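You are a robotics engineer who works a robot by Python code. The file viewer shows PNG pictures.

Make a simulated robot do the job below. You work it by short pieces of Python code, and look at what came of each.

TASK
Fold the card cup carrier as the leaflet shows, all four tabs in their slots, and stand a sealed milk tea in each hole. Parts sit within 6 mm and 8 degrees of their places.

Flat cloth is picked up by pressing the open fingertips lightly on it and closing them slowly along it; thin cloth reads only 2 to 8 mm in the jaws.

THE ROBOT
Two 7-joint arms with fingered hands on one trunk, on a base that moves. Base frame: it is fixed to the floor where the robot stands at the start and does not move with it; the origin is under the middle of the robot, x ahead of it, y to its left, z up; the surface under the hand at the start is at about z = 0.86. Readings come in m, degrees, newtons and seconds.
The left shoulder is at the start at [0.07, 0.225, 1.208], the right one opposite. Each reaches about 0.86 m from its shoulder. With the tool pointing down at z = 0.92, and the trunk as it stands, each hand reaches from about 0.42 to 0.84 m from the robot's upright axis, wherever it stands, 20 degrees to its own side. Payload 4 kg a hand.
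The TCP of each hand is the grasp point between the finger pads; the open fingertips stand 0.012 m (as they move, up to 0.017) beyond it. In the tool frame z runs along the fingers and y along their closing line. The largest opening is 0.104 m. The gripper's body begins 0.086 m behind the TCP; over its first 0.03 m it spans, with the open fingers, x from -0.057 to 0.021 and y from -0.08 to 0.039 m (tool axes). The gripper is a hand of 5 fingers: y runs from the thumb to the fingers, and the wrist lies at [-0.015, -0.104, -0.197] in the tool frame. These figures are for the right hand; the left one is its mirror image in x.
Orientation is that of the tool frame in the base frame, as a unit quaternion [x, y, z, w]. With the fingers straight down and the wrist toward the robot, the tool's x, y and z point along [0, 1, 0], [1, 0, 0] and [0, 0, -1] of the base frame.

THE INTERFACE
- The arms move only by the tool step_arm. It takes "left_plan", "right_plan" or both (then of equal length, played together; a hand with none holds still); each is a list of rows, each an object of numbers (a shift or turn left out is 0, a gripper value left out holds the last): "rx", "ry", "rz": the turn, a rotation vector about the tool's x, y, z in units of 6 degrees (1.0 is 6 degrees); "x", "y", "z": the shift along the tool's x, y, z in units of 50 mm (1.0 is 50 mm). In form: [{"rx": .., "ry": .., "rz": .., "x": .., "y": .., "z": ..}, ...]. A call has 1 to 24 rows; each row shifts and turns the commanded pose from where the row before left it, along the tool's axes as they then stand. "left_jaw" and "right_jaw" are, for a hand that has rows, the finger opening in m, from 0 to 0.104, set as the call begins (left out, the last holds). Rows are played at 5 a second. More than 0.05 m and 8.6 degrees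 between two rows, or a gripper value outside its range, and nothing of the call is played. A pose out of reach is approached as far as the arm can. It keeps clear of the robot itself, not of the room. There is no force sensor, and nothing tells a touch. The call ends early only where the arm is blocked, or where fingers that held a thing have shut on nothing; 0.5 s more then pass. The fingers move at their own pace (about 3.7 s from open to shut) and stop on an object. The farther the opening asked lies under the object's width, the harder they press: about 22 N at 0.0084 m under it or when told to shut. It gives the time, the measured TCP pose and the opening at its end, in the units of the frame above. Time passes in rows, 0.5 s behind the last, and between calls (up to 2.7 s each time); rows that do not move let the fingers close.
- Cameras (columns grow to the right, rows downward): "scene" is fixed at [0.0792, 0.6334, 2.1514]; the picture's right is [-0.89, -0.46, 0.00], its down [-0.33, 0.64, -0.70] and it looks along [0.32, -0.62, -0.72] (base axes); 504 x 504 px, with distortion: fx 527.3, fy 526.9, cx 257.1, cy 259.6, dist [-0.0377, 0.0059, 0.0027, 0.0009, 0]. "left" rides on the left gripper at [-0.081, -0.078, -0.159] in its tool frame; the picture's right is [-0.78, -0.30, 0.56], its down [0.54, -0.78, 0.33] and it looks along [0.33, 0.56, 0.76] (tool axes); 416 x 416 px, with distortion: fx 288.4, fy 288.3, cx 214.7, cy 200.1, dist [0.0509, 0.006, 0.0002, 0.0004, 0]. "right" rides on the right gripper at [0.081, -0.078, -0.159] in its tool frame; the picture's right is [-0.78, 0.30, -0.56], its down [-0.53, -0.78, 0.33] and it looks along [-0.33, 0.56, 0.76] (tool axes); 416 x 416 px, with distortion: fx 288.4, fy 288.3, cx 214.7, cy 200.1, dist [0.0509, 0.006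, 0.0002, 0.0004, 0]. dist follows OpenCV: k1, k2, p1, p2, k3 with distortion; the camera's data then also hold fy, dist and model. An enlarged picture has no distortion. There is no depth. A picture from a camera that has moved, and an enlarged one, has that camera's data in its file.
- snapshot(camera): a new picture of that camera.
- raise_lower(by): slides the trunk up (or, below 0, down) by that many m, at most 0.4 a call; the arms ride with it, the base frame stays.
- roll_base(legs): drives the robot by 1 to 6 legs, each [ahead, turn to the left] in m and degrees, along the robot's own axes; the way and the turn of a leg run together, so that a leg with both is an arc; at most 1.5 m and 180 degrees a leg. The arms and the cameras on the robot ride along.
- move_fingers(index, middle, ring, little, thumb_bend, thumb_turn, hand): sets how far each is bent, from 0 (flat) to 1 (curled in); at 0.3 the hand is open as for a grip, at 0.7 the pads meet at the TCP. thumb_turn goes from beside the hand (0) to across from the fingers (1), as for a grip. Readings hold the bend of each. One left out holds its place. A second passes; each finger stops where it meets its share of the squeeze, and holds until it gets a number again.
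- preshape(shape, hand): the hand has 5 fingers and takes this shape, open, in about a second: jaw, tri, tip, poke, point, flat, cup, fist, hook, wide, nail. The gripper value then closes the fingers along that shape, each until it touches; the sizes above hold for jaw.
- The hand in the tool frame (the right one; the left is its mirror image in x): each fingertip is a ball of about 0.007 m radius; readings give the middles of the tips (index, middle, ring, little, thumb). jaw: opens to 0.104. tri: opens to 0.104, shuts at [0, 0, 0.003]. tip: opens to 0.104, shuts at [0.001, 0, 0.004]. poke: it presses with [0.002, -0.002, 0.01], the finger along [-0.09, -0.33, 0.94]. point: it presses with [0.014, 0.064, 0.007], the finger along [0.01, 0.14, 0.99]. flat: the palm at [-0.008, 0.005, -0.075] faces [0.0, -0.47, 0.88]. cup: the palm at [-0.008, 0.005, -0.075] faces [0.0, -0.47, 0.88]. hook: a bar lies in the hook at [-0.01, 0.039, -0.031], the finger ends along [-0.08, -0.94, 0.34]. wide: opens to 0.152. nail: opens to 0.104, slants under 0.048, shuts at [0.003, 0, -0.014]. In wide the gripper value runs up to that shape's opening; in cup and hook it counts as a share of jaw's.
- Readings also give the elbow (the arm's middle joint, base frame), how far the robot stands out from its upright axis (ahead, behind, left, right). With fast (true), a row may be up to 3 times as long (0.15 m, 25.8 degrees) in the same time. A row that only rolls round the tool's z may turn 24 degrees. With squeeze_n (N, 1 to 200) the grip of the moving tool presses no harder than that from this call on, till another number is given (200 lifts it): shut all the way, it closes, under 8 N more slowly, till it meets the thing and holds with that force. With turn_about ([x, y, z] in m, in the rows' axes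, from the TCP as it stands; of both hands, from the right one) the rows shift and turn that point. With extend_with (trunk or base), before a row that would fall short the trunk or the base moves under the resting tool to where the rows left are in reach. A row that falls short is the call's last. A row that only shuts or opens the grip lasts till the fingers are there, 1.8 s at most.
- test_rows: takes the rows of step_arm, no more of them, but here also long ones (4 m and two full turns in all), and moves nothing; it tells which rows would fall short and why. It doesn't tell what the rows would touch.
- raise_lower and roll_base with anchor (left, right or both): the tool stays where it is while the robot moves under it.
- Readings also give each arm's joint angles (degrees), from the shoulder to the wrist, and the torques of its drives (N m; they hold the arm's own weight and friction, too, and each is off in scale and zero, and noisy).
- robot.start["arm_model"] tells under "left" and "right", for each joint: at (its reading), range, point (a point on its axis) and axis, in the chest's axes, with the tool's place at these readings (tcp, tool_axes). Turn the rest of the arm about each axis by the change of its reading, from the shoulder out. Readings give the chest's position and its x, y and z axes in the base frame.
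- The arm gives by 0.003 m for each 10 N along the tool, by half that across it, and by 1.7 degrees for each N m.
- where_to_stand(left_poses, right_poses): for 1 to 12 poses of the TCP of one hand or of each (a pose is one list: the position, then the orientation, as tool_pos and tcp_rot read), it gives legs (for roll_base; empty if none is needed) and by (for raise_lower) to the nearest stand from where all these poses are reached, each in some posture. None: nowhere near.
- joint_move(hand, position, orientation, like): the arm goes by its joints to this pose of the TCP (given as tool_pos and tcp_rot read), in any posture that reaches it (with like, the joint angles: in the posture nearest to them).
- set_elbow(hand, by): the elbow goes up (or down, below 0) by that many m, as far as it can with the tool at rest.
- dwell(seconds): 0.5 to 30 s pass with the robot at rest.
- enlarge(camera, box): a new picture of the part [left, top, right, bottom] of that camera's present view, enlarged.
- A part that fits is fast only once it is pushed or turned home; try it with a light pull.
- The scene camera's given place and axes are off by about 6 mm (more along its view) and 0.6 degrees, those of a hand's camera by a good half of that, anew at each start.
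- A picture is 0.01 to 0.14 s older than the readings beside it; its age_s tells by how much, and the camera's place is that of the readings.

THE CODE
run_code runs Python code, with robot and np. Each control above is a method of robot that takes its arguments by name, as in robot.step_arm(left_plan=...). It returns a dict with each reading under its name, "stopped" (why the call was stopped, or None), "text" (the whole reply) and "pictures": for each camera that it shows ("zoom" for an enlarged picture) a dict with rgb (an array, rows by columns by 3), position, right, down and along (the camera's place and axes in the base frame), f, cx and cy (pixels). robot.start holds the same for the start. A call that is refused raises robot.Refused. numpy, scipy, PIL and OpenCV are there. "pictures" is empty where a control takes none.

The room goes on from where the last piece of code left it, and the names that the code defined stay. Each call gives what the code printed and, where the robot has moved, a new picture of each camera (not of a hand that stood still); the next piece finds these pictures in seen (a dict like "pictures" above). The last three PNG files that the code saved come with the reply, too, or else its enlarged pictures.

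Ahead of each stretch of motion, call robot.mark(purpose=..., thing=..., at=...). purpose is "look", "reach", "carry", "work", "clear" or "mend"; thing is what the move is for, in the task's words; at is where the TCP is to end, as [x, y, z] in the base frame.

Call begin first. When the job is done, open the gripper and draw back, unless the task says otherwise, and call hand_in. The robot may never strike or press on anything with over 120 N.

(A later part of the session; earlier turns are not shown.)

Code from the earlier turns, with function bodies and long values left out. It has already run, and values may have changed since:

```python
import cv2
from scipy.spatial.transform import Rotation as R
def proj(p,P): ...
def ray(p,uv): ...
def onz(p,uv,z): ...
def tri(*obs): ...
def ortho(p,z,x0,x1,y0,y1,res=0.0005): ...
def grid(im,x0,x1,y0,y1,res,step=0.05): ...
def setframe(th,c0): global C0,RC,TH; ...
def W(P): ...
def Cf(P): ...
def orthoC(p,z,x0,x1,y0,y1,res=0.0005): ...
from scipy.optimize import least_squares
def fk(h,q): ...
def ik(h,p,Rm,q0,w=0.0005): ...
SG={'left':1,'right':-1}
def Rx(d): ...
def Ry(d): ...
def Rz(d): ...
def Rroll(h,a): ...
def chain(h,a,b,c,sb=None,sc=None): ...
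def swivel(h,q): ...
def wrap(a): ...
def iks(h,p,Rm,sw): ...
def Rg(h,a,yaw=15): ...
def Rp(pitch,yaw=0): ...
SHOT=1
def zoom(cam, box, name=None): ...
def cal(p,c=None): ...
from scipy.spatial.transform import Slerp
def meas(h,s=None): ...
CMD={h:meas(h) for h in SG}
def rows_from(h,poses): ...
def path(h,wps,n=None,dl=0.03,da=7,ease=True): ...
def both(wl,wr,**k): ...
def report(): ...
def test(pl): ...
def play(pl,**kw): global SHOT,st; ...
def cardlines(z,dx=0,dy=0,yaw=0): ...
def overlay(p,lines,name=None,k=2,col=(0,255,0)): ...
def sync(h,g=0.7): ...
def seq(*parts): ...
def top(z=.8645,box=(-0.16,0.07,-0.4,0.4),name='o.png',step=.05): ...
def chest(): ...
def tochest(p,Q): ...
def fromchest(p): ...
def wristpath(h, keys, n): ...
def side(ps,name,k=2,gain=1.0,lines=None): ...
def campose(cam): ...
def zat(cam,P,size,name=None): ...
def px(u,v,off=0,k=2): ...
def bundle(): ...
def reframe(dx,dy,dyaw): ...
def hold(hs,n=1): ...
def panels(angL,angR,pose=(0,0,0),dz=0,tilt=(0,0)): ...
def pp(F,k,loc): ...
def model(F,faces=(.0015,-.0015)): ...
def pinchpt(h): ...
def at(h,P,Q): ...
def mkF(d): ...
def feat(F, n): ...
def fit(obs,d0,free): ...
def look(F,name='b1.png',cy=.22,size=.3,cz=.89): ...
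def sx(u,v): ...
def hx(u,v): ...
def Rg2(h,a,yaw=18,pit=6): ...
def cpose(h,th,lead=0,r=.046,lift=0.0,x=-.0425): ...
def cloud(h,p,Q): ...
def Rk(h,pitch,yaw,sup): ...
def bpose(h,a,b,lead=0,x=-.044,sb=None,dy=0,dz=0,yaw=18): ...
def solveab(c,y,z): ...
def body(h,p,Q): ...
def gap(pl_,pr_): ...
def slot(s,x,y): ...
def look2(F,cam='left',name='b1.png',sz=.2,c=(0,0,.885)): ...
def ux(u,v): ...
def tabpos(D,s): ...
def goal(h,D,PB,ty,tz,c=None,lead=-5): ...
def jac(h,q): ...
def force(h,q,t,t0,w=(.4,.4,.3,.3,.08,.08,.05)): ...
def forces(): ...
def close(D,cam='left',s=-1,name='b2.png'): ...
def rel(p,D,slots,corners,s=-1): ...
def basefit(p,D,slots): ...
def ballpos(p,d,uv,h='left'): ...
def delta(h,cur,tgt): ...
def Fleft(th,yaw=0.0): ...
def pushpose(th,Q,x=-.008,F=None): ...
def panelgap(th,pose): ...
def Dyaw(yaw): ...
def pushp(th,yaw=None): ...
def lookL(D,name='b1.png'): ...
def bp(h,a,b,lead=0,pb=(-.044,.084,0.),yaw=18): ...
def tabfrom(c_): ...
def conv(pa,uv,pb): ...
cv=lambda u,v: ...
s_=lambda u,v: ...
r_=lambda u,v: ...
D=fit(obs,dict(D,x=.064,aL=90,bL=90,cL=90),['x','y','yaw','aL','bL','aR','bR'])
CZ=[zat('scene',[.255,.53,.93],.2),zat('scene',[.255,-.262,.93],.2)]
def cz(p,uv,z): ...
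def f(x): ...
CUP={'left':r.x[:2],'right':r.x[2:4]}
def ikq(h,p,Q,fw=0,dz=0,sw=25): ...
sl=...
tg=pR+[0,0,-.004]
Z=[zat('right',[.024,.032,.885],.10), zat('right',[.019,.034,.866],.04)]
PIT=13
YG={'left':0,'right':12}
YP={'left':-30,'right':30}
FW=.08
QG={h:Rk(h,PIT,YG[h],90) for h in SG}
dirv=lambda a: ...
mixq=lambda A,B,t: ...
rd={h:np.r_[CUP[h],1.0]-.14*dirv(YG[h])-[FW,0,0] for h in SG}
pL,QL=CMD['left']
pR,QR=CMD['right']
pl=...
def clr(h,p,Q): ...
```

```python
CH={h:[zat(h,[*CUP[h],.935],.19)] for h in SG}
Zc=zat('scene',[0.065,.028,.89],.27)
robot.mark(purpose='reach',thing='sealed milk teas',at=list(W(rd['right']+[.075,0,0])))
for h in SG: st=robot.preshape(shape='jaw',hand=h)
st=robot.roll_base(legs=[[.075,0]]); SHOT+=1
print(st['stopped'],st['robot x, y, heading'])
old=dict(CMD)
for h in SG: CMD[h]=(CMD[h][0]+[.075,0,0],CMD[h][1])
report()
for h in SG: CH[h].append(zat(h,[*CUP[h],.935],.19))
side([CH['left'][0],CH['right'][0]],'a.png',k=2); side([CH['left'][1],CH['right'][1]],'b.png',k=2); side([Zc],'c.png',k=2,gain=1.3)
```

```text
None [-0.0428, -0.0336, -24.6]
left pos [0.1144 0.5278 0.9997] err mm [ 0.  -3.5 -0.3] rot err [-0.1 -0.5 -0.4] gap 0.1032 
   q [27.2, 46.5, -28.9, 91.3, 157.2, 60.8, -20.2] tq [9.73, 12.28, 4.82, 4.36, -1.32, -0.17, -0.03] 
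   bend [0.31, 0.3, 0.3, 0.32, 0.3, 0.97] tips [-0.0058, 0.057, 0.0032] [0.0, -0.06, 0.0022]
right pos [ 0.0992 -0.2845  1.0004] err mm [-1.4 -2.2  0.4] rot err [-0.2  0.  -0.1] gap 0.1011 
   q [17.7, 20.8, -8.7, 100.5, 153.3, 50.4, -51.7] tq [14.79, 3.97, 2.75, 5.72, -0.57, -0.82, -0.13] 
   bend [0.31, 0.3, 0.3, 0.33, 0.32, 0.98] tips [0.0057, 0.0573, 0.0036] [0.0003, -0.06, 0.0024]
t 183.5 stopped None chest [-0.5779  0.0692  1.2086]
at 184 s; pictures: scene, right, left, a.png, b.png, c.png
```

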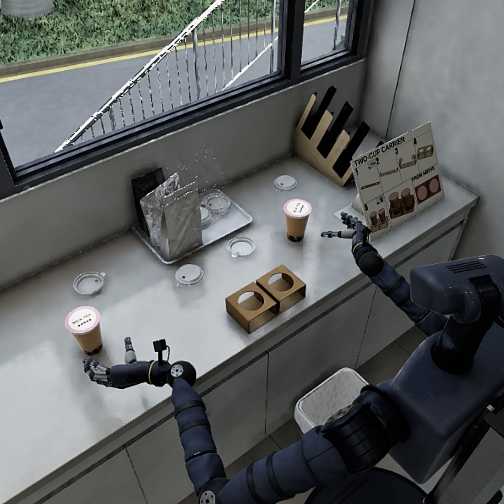

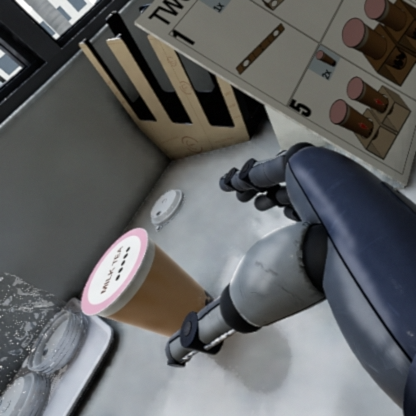

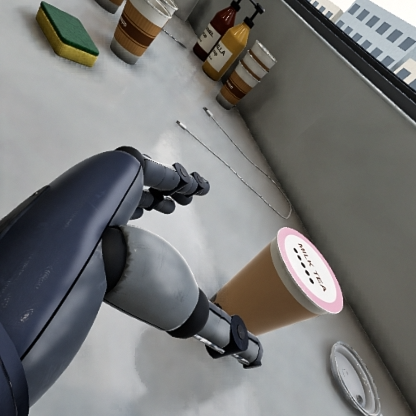

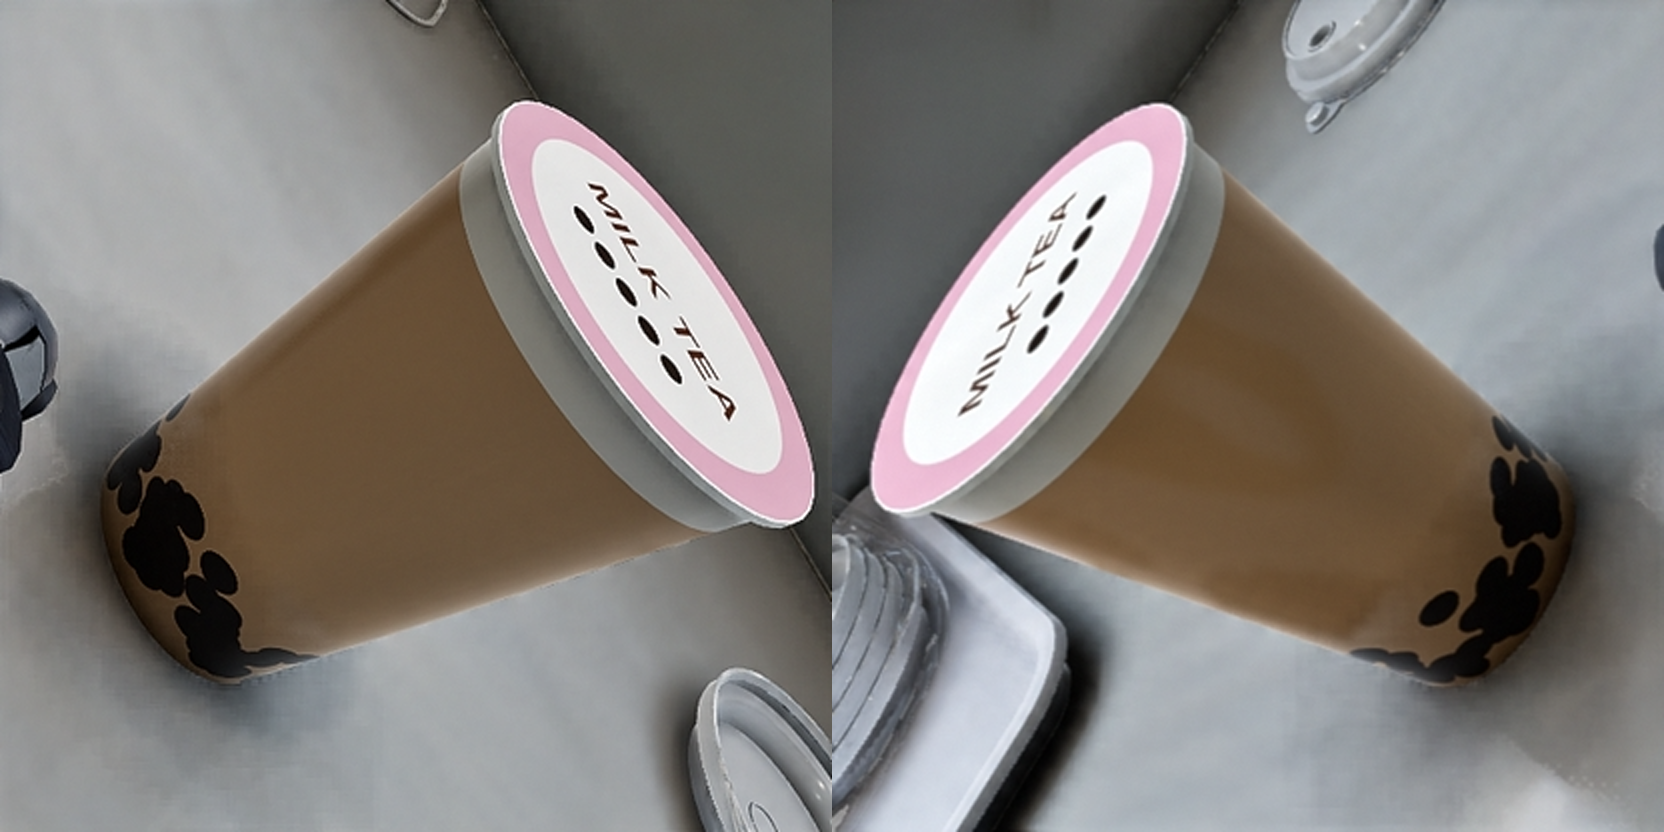

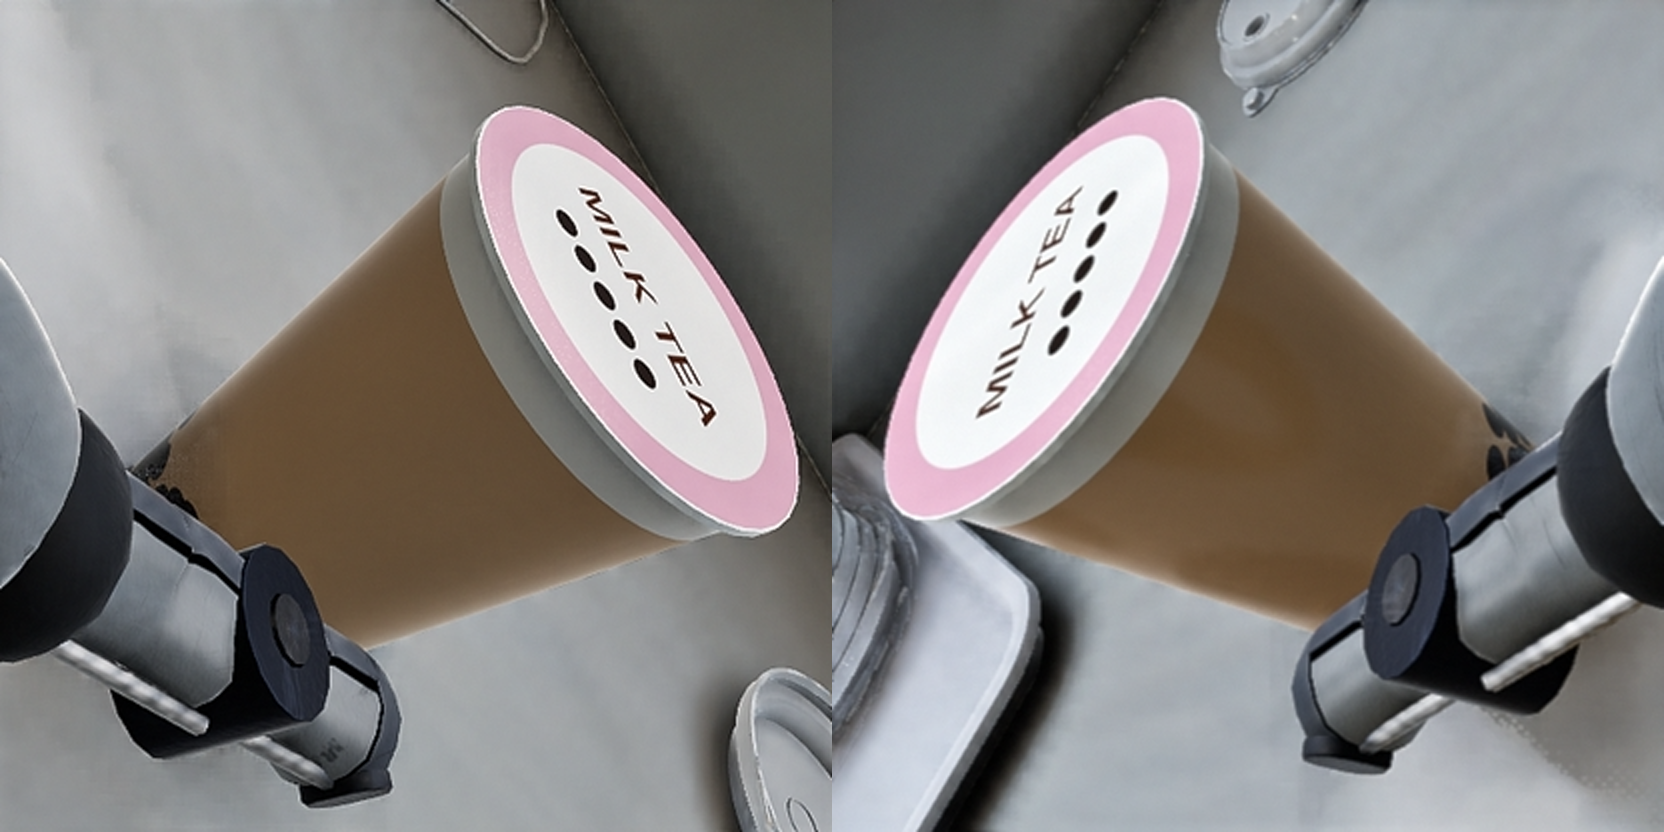

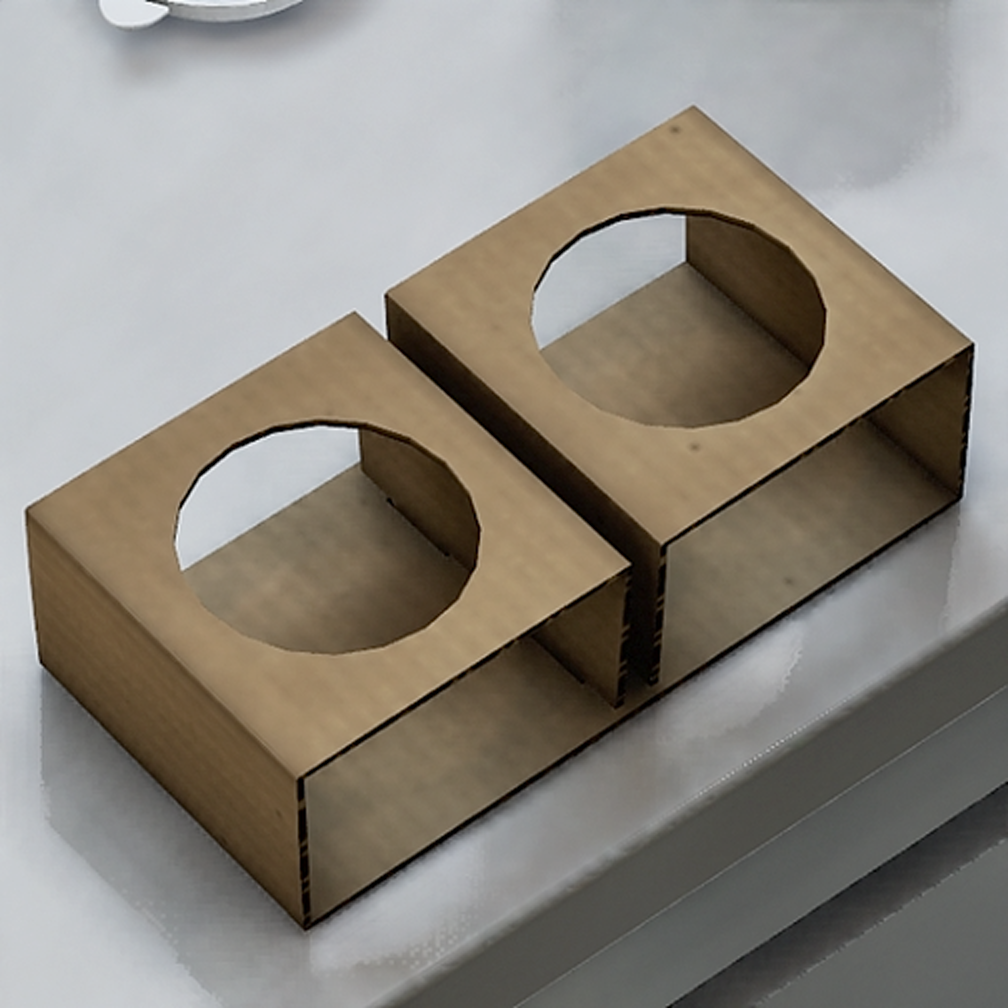

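```python
def lidpts(p,near=None):
    a=cv2.GaussianBlur(p['rgb'].astype(np.float32),(0,0),.8); r_,g_,b_=a[...,0],a[...,1],a[...,2]
    s=np.minimum((r_-g_)/(g_+10)/.18,(b_-g_)/(g_+10)/.09); m=((s>.5)&(g_>60)).astype(np.uint8)
    cs,hi=cv2.findContours(m,cv2.RETR_CCOMP,cv2.CHAIN_APPROX_NONE)
    cand=[c[:,0].astype(float) for c,k in zip(cs,hi[0]) if k[3]>=0 and cv2.contourArea(c)>500]
    if near is not None:
        u=proj(cal(p),W(near)); return min(cand,key=lambda c:np.linalg.norm(c.mean(0)-u))[::6]
    return max(cand,key=len)[::6]
def circ(P):
    r=least_squares(lambda x:np.linalg.norm(P[:,:2]-x[:2],axis=1)-x[2],[*P[:,:2].mean(0),.04]); return r.x.round(4),round(float(r.fun.std()*1000),2)
for i,h in enumerate(('left','right')):
    for p in (CZ[i],)+tuple(CH[h]):
        pts=lidpts(p)
        print(h,p['cam'],[circ(np.array([cz(p,u,z) for u in pts])) for z in (.992,.994,.996)])
hl={'left':[(175,530),(191,607),(226,636),(279,653),(335,655),(392,642),(440,613),(472,573),(482,529),(468,484),(431,448),(378,425),(315,418),(252,432),(205,467),(181,502)],'right':[(531,304),(536,345),(560,384),(604,413),(659,428),(720,426),(774,405),(812,365),(827,317),(817,274),(782,235),(731,213),(672,206),(613,213),(566,239),(543,268)]}
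HOLE={}
for h in SG:
    c=circ(np.array([cz(Zc,px(*u),.9263) for u in hl[h]])); print(h,c); HOLE[h]=c[0][:2]
```

```text
left scene [(array([0.2615, 0.5306, 0.0379]), 0.14), (array([0.2598, 0.5309, 0.0378]), 0.14), (array([0.2581, 0.5312, 0.0377]), 0.14)]
left left [(array([0.2683, 0.5323, 0.0388]), 0.26), (array([0.2625, 0.5309, 0.0381]), 0.25), (array([0.2566, 0.5296, 0.0375]), 0.25)]
left left [(array([0.2667, 0.5315, 0.039 ]), 0.32), (array([0.2621, 0.5301, 0.0383]), 0.31), (array([0.2574, 0.5288, 0.0377]), 0.31)]
right scene [(array([ 0.2447, -0.2554,  0.0379]), 0.21), (array([ 0.243 , -0.2538,  0.0378]), 0.21), (array([ 0.2414, -0.2521,  0.0378]), 0.21)]
right right [(array([ 0.2491, -0.2531,  0.0385]), 0.26), (array([ 0.243 , -0.2528,  0.0378]), 0.26), (array([ 0.237 , -0.2524,  0.0372]), 0.26)]
right right [(array([ 0.2486, -0.2552,  0.0385]), 0.25), (array([ 0.2438, -0.2549,  0.0379]), 0.24), (array([ 0.239 , -0.2546,  0.0373]), 0.24)]
left (array([0.0656, 0.0908, 0.0399]), 0.9)
right (array([ 0.0666, -0.0301,  0.0399]), 0.51)
at 184 s; pictures: none, as the robot has not moved
```

```python
CUP={'left':np.array([.2595,.5295]),'right':np.array([.2428,-.2548])}; ZTOP=.9945
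for h in SG: sync(h,.8)
gp={h:np.r_[CUP[h],.976]-.001*dirv(YG[h])+QG[h][:,1]*.0005 for h in SG}
robot.mark(purpose='reach',thing='sealed milk teas',at=list(W(gp['right'])))
w={h:[(gp[h]-.06*dirv(YG[h])+[0,0,.002],QG[h]),(gp[h],QG[h])] for h in SG}
pl=both(w['left'],w['right'],dl=.02)
if 'every row is in reach' in test(pl):
    play(pl,left_jaw=.104,right_jaw=.104); report()
    G1={h:zat(h,[*CUP[h],.97],.18) for h in SG}; G2={h:zat('scene',[*CUP[h],.95],.22) for h in SG}
    side(list(G1.values()),'a.png',k=2); side(list(G2.values()),'b.png',k=1.6)
    for h in SG: print(st[h+'_fingertips'])
```

```text
every row is in reach
left fingertips at the last pose, as now bent (base frame): [[0.936, 0.111, 0.981], [0.934, 0.114, 0.964], [0.928, 0.116, 0.949], [0.906, 0.124, 0.938], [0.887, 0.004, 0.975]]
right fingertips at the last pose, as now bent (base frame): [[0.574, -0.711, 0.98], [0.571, -0.712, 0.964], [0.563, -0.711, 0.949], [0.544, -0.702, 0.937], [0.595, -0.596, 0.975]]
left pos [0.2599 0.5305 0.9748] err mm [ 1.4  0.5 -1.2] rot err [0.2 0.1 0.2] gap 0.1032 
   q [54.0, 24.8, -34.2, 39.2, 142.1, 38.9, -13.7] tq [14.97, 4.42, 1.93, 5.59, -0.95, -0.23, -0.08] 
   bend [0.31, 0.3, 0.3, 0.32, 0.3, 0.97] tips [-0.0058, 0.057, 0.0032] [0.0, -0.06, 0.0022]
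right pos [ 0.2425 -0.2541  0.9754] err mm [ 0.6  1.4 -0.6] rot err [-0.3 -0.  -0. ] gap 0.1013 
   q [41.4, 9.5, -12.3, 59.0, 137.0, 35.7, -39.3] tq [23.88, 1.05, 1.19, 5.55, -0.71, -0.87, -0.09] 
   bend [0.3, 0.3, 0.3, 0.33, 0.32, 0.98] tips [0.0056, 0.0585, 0.0034] [0.0003, -0.06, 0.0024]
t 185.9 stopped None chest [-0.5772  0.0684  1.2075]
[[-0.0058, 0.057, 0.0032], [0.0111, 0.0583, 0.0047], [0.0271, 0.0593, 0.0007], [0.0423, 0.0564, -0.0189], [0.0, -0.06, 0.0022]]
[[0.0056, 0.0585, 0.0034], [-0.0111, 0.0586, 0.0039], [-0.0271, 0.0589, 0.0006], [-0.0429, 0.0539, -0.0176], [0.0003, -0.06, 0.0024]]
at 186 s; pictures: scene, right, left, a.png, b.png
```

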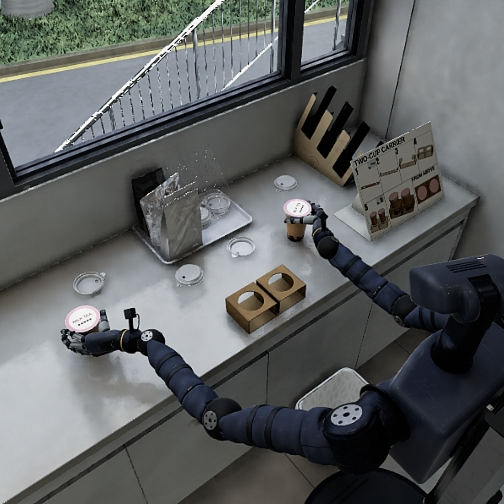

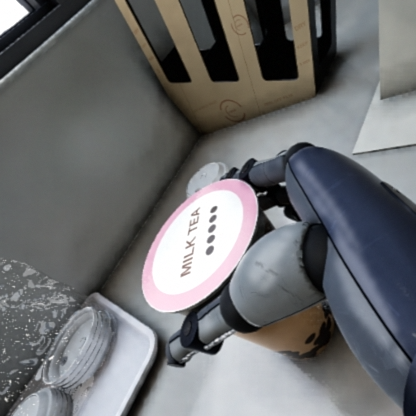

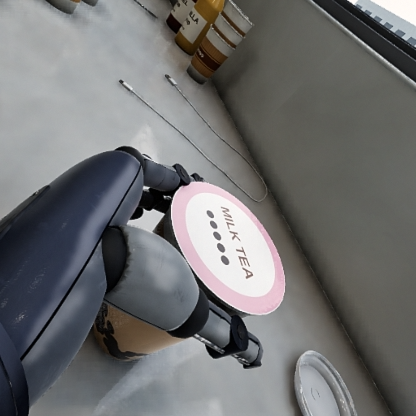

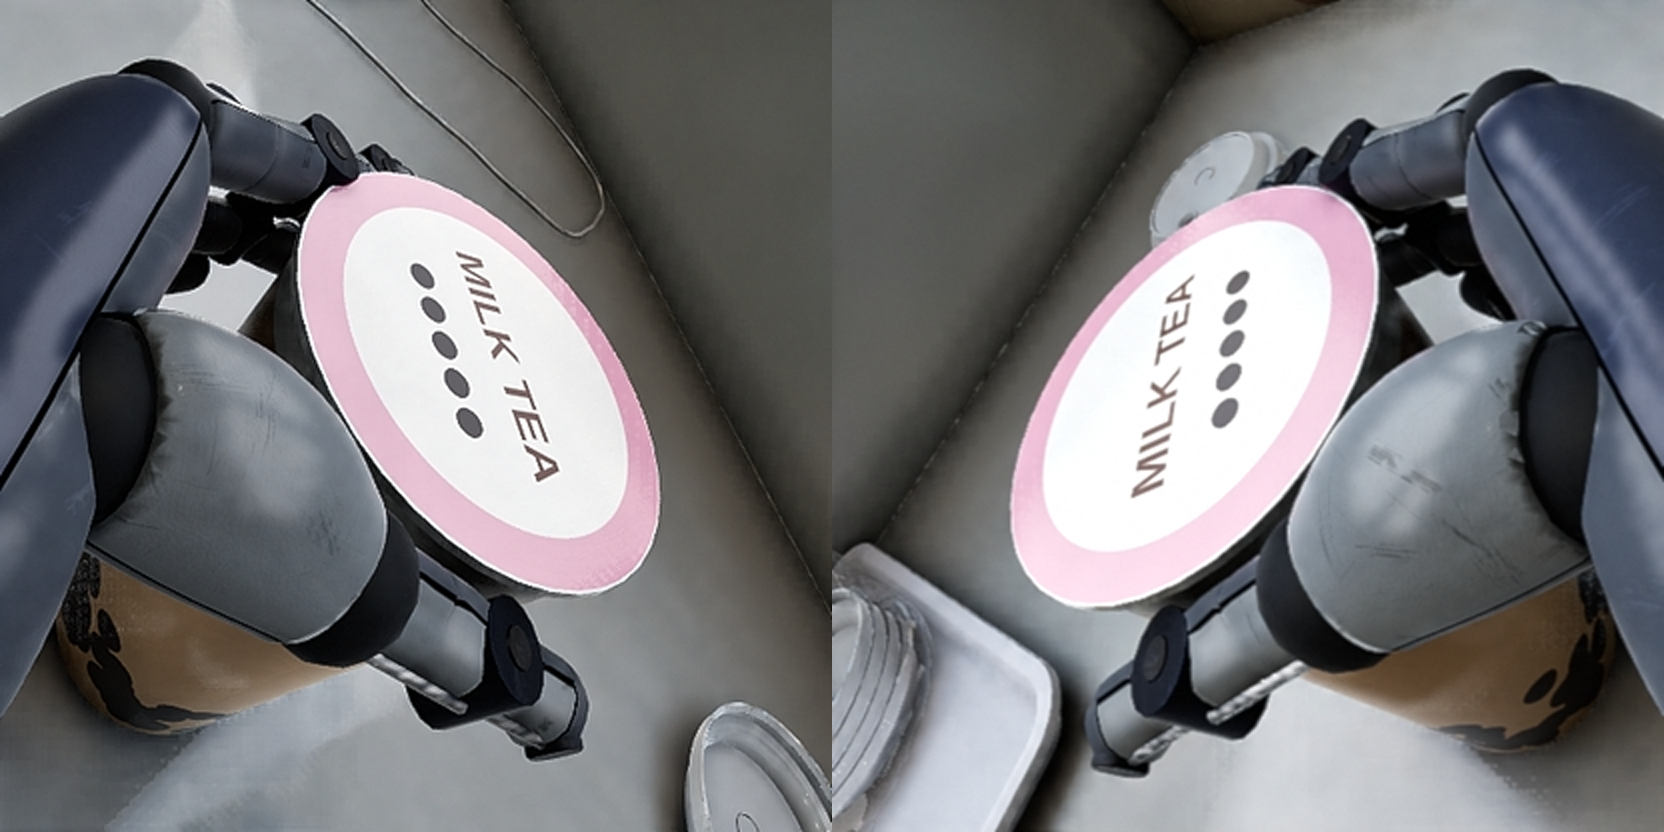

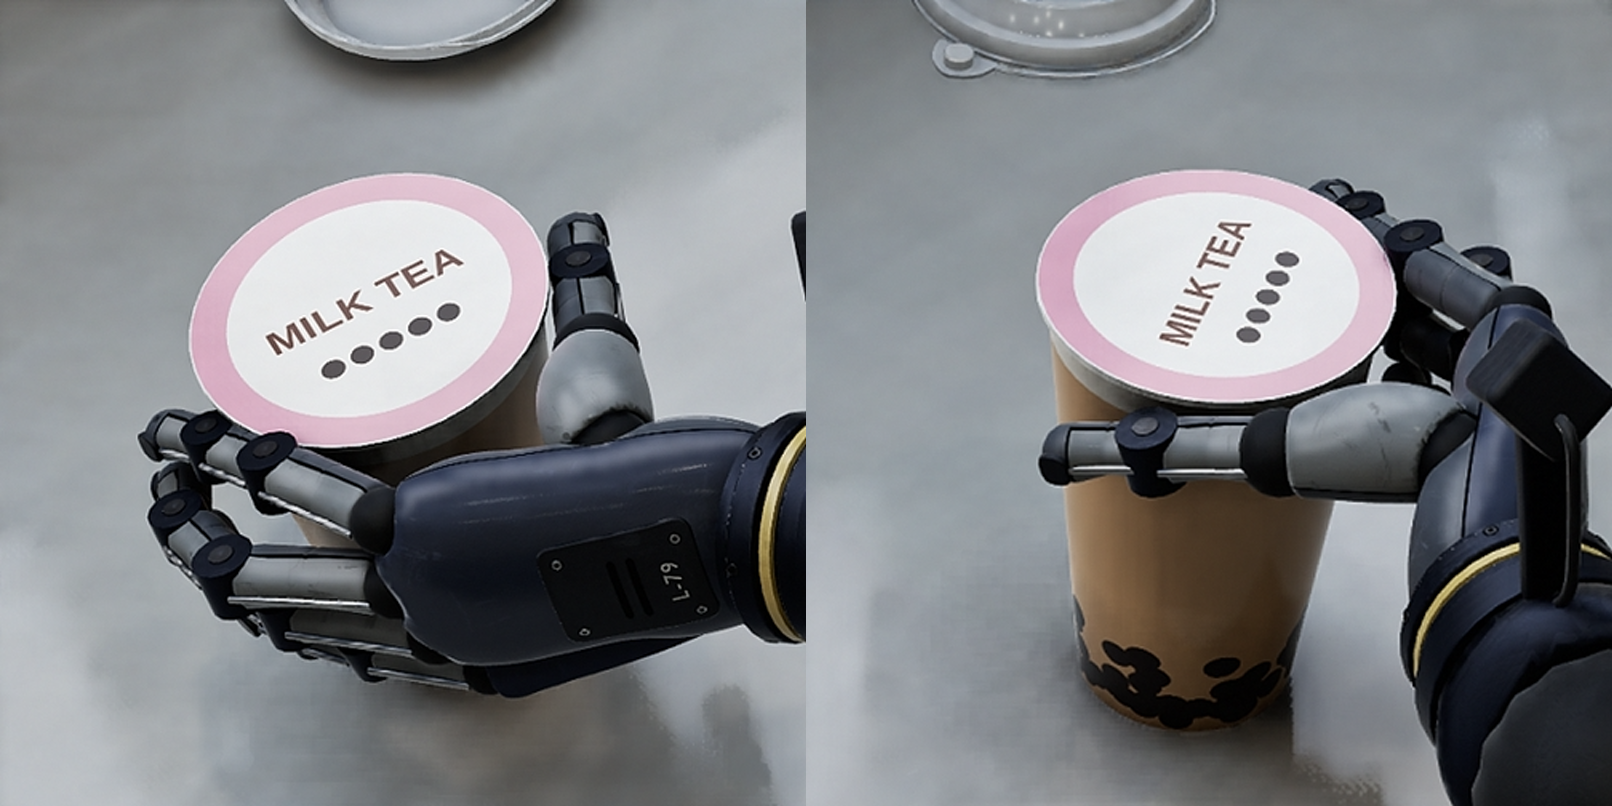

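```python
def lid(ps,guess):
    pts=[lidpts(p,guess) for p in ps]
    def f(x):
        n=np.array([x[3],x[4],1.]); n/=np.linalg.norm(n); out=[]
        for p,U in zip(ps,pts):
            q=cal(p); o=Cf(q['position']); V=np.array([ray(q,u)@RC for u in U[::3]])
            P=o+V*(((x[:3]-o)@n)/(V@n))[:,None]; out.append((np.linalg.norm(P-x[:3],axis=1)-.0378)/np.sqrt(len(P)))
        return np.concatenate(out)*1000
    r=least_squares(f,[*guess,0,0],x_scale=[.001]*3+[.02]*2); n=np.array([*r.x[3:],1]); n/=np.linalg.norm(n)
    print('top',r.x[:3].round(4),'tilt deg',np.degrees(r.x[3:]).round(1),'foot',(r.x[:3]-.1345*n).round(4),'rms',np.sqrt(2*r.cost/len(ps)).round(2)); return r.x[:3],n
L0={h:lid([G1[h],G2[h]],[*CUP[h],ZTOP]) for h in SG}
gp2={h:gp[h]+QG[h][:,1]*.002+[0,0,-.001] for h in SG}
robot.mark(purpose='reach',thing='sealed milk teas',at=list(W(gp2['right'])))
pl={h:[(gp2[h],QG[h])]*7 for h in SG}
play(pl,left_jaw=.06,right_jaw=.06,squeeze_n=15); report()
def cupshots(P,hs=('left','right'),sz=.18):
    global G1,G2
    G1={h:zat(h,np.array(P[h])-[0,0,.025],sz) for h in hs}; G2={h:zat('scene',np.array(P[h])-[0,0,.045],.22) for h in hs}
    side(list(G1.values()),'a.png',k=2); side(list(G2.values()),'b.png',k=1.6)
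    for h in hs: print(st[h+'_fingertips'])
    return {h:lid([G1[h],G2[h]],P[h]) for h in hs}
L1=cupshots({h:[*CUP[h],ZTOP] for h in SG})
```

```text
top [0.2597 0.5299 0.9959] tilt deg [ 0.5 -1.2] foot [0.2584 0.5328 0.8615] rms 0.37
top [ 0.2431 -0.2542  0.9933] tilt deg [-0.5  0.1] foot [ 0.2443 -0.2544  0.8588] rms 0.41
left pos [0.261  0.5319 0.974 ] err mm [ 2.5 -0.1 -1. ] rot err [-0.  -0.1  0.1] gap 0.0826 
   q [54.1, 24.8, -34.1, 38.8, 142.1, 38.3, -13.5] tq [14.35, 8.39, 2.23, 4.35, -1.12, 0.23, -0.05] 
   bend [0.38, 0.4, 0.42, 0.43, 0.39, 0.98] tips [-0.0047, 0.0488, 0.0049] [-0.0007, -0.0463, 0.0047]
right pos [ 0.2427 -0.2574  0.972 ] err mm [ 0.3  0.  -3. ] rot err [-0.1  0.  -0. ] gap 0.0883 
   q [41.6, 9.7, -12.2, 58.5, 137.1, 35.4, -39.2] tq [24.57, 2.7, 1.33, 6.4, -0.64, -0.61, -0.09] 
   bend [0.37, 0.4, 0.41, 0.42, 0.35, 0.99] tips [0.0059, 0.0476, 0.005] [-0.0012, -0.0473, 0.0048]
t 188.1 stopped None chest [-0.5767  0.068   1.2075]
[[-0.0047, 0.0488, 0.0049], [0.0112, 0.0457, 0.0041], [0.0265, 0.0443, -0.0001], [0.0418, 0.0459, -0.014], [-0.0007, -0.0463, 0.0047]]
[[0.0059, 0.0476, 0.005], [-0.0111, 0.0463, 0.0041], [-0.0274, 0.0458, -0.0002], [-0.042, 0.0445, -0.0136], [-0.0012, -0.0473, 0.0048]]
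top [0.2604 0.5338 0.9925] tilt deg [ 0.1 -0.2] foot [0.2601 0.5342 0.858 ] rms 1.23
top [ 0.2467 -0.2583  0.9947] tilt deg [ 0.9 -1. ] foot [ 0.2445 -0.2559  0.8603] rms 0.25
at 188 s; pictures: scene, right, left, a.png, b.png
```

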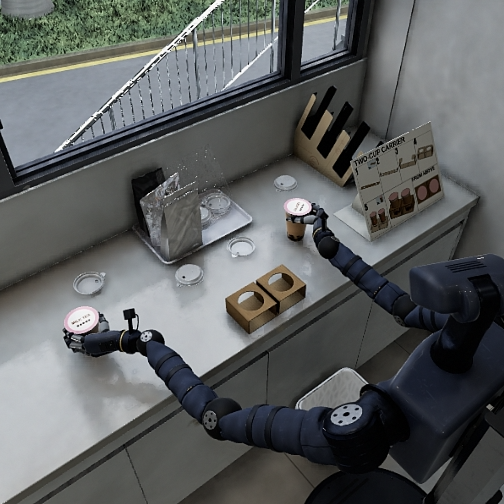

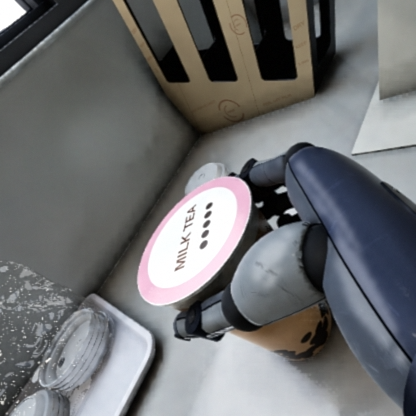

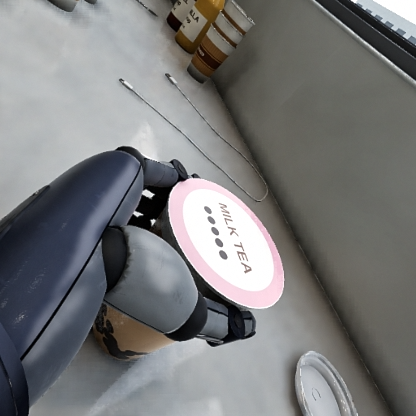

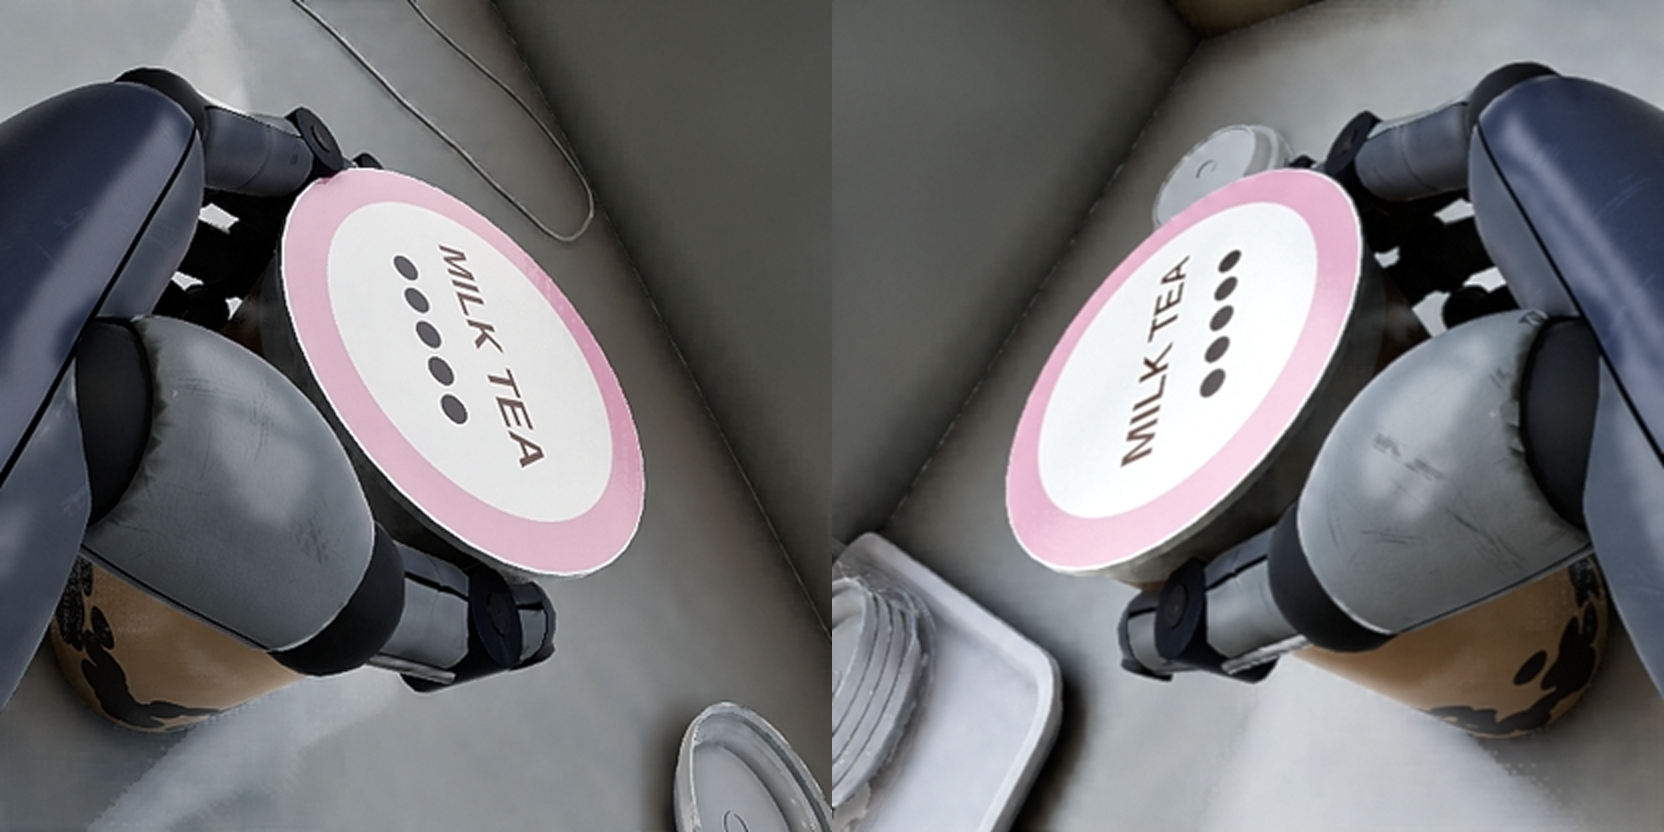

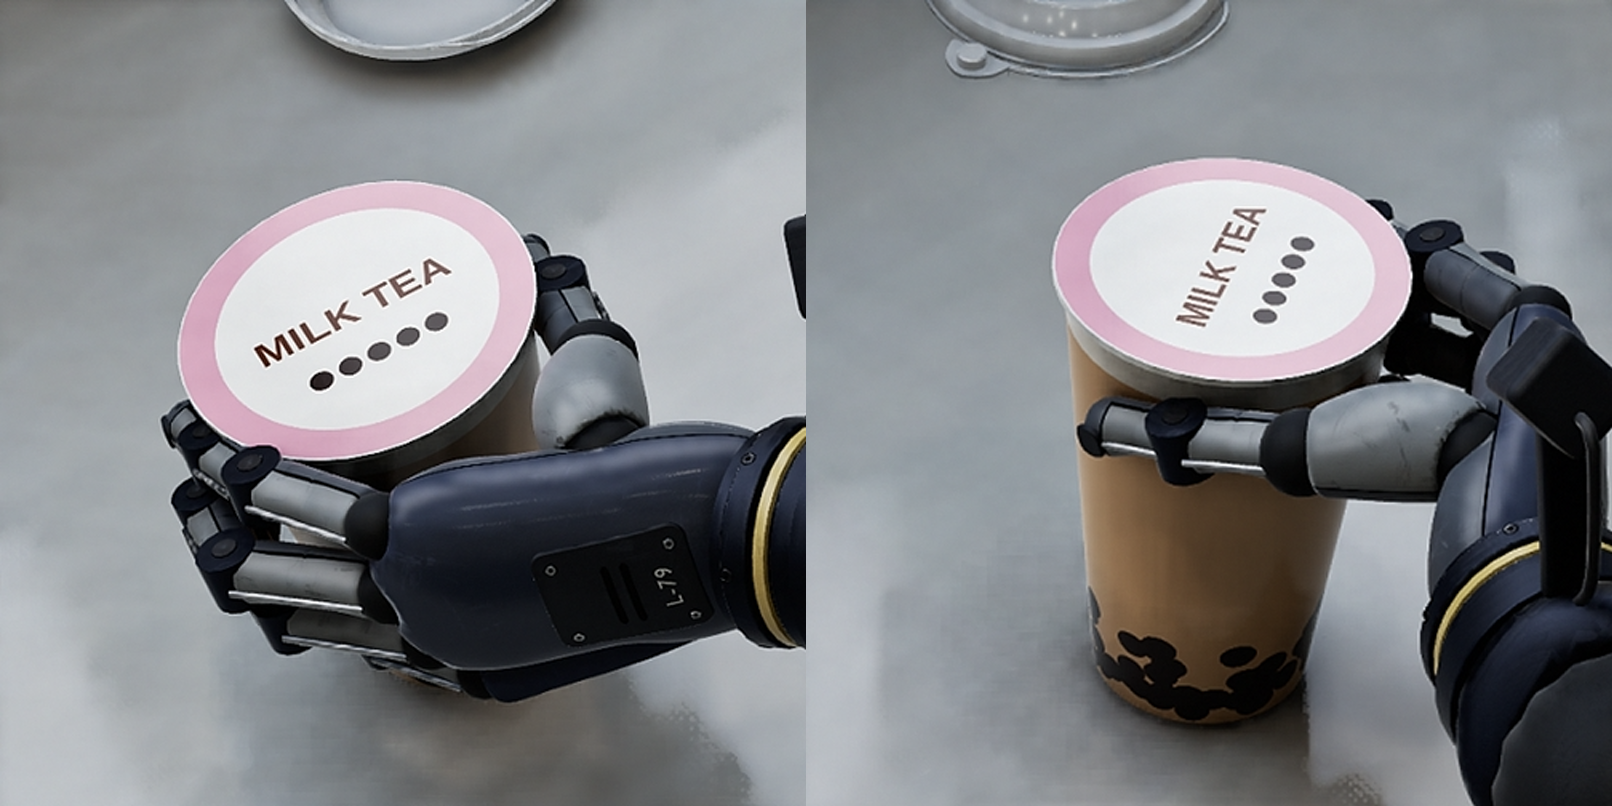

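```python
robot.mark(purpose='carry',thing='sealed milk teas',at=list(W([*HOLE['right'],1.06])))
play(both([(gp2['left']+[-.002,0,.022],QG['left'])],[(gp2['right']+[-.002,0,.022],QG['right'])],dl=.007)); report()
L2=cupshots({h:[*CUP[h],ZTOP+.02] for h in SG})
```

```text
left pos [0.2562 0.5338 0.9983] err mm [-0.3  1.8  1.3] rot err [-0.   0.1  0.1] gap 0.0819 
   q [53.3, 27.8, -34.8, 46.2, 148.4, 42.1, -19.0] tq [17.34, 7.47, 3.31, 6.48, -2.08, -0.44, 0.13] 
   bend [0.37, 0.4, 0.41, 0.43, 0.39, 0.99] tips [-0.0047, 0.0488, 0.0049] [0.0012, -0.0449, 0.0026]
right pos [ 0.241  -0.2575  0.9968] err mm [ 0.6 -0.  -0.2] rot err [-0.1  0.2 -0. ] gap 0.0879 
   q [41.7, 10.5, -12.3, 62.8, 141.8, 38.4, -44.2] tq [27.27, 2.44, 1.61, 7.85, -0.85, -1.41, 0.06] 
   bend [0.37, 0.4, 0.41, 0.42, 0.36, 0.99] tips [0.0053, 0.0497, 0.0048] [-0.0017, -0.0458, 0.0033]
t 190.2 stopped None chest [-0.5741  0.0693  1.2095]
[[-0.0047, 0.0488, 0.0049], [0.012, 0.0462, 0.0037], [0.028, 0.0448, -0.0001], [0.0418, 0.0459, -0.014], [0.0012, -0.0449, 0.0026]]
[[0.0053, 0.0497, 0.0048], [-0.0111, 0.0463, 0.0041], [-0.0266, 0.0449, -0.0006], [-0.042, 0.0445, -0.0136], [-0.0017, -0.0458, 0.0033]]
top [0.2548 0.5348 1.0181] tilt deg [ 0.9 -0.4] foot [0.2528 0.5358 0.8836] rms 0.4
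top [ 0.2458 -0.2592  1.0167] tilt deg [ 1.2 -0.4] foot [ 0.2431 -0.2582  0.8822] rms 0.3
at 190 s; pictures: scene, right, left, a.png, b.png
```

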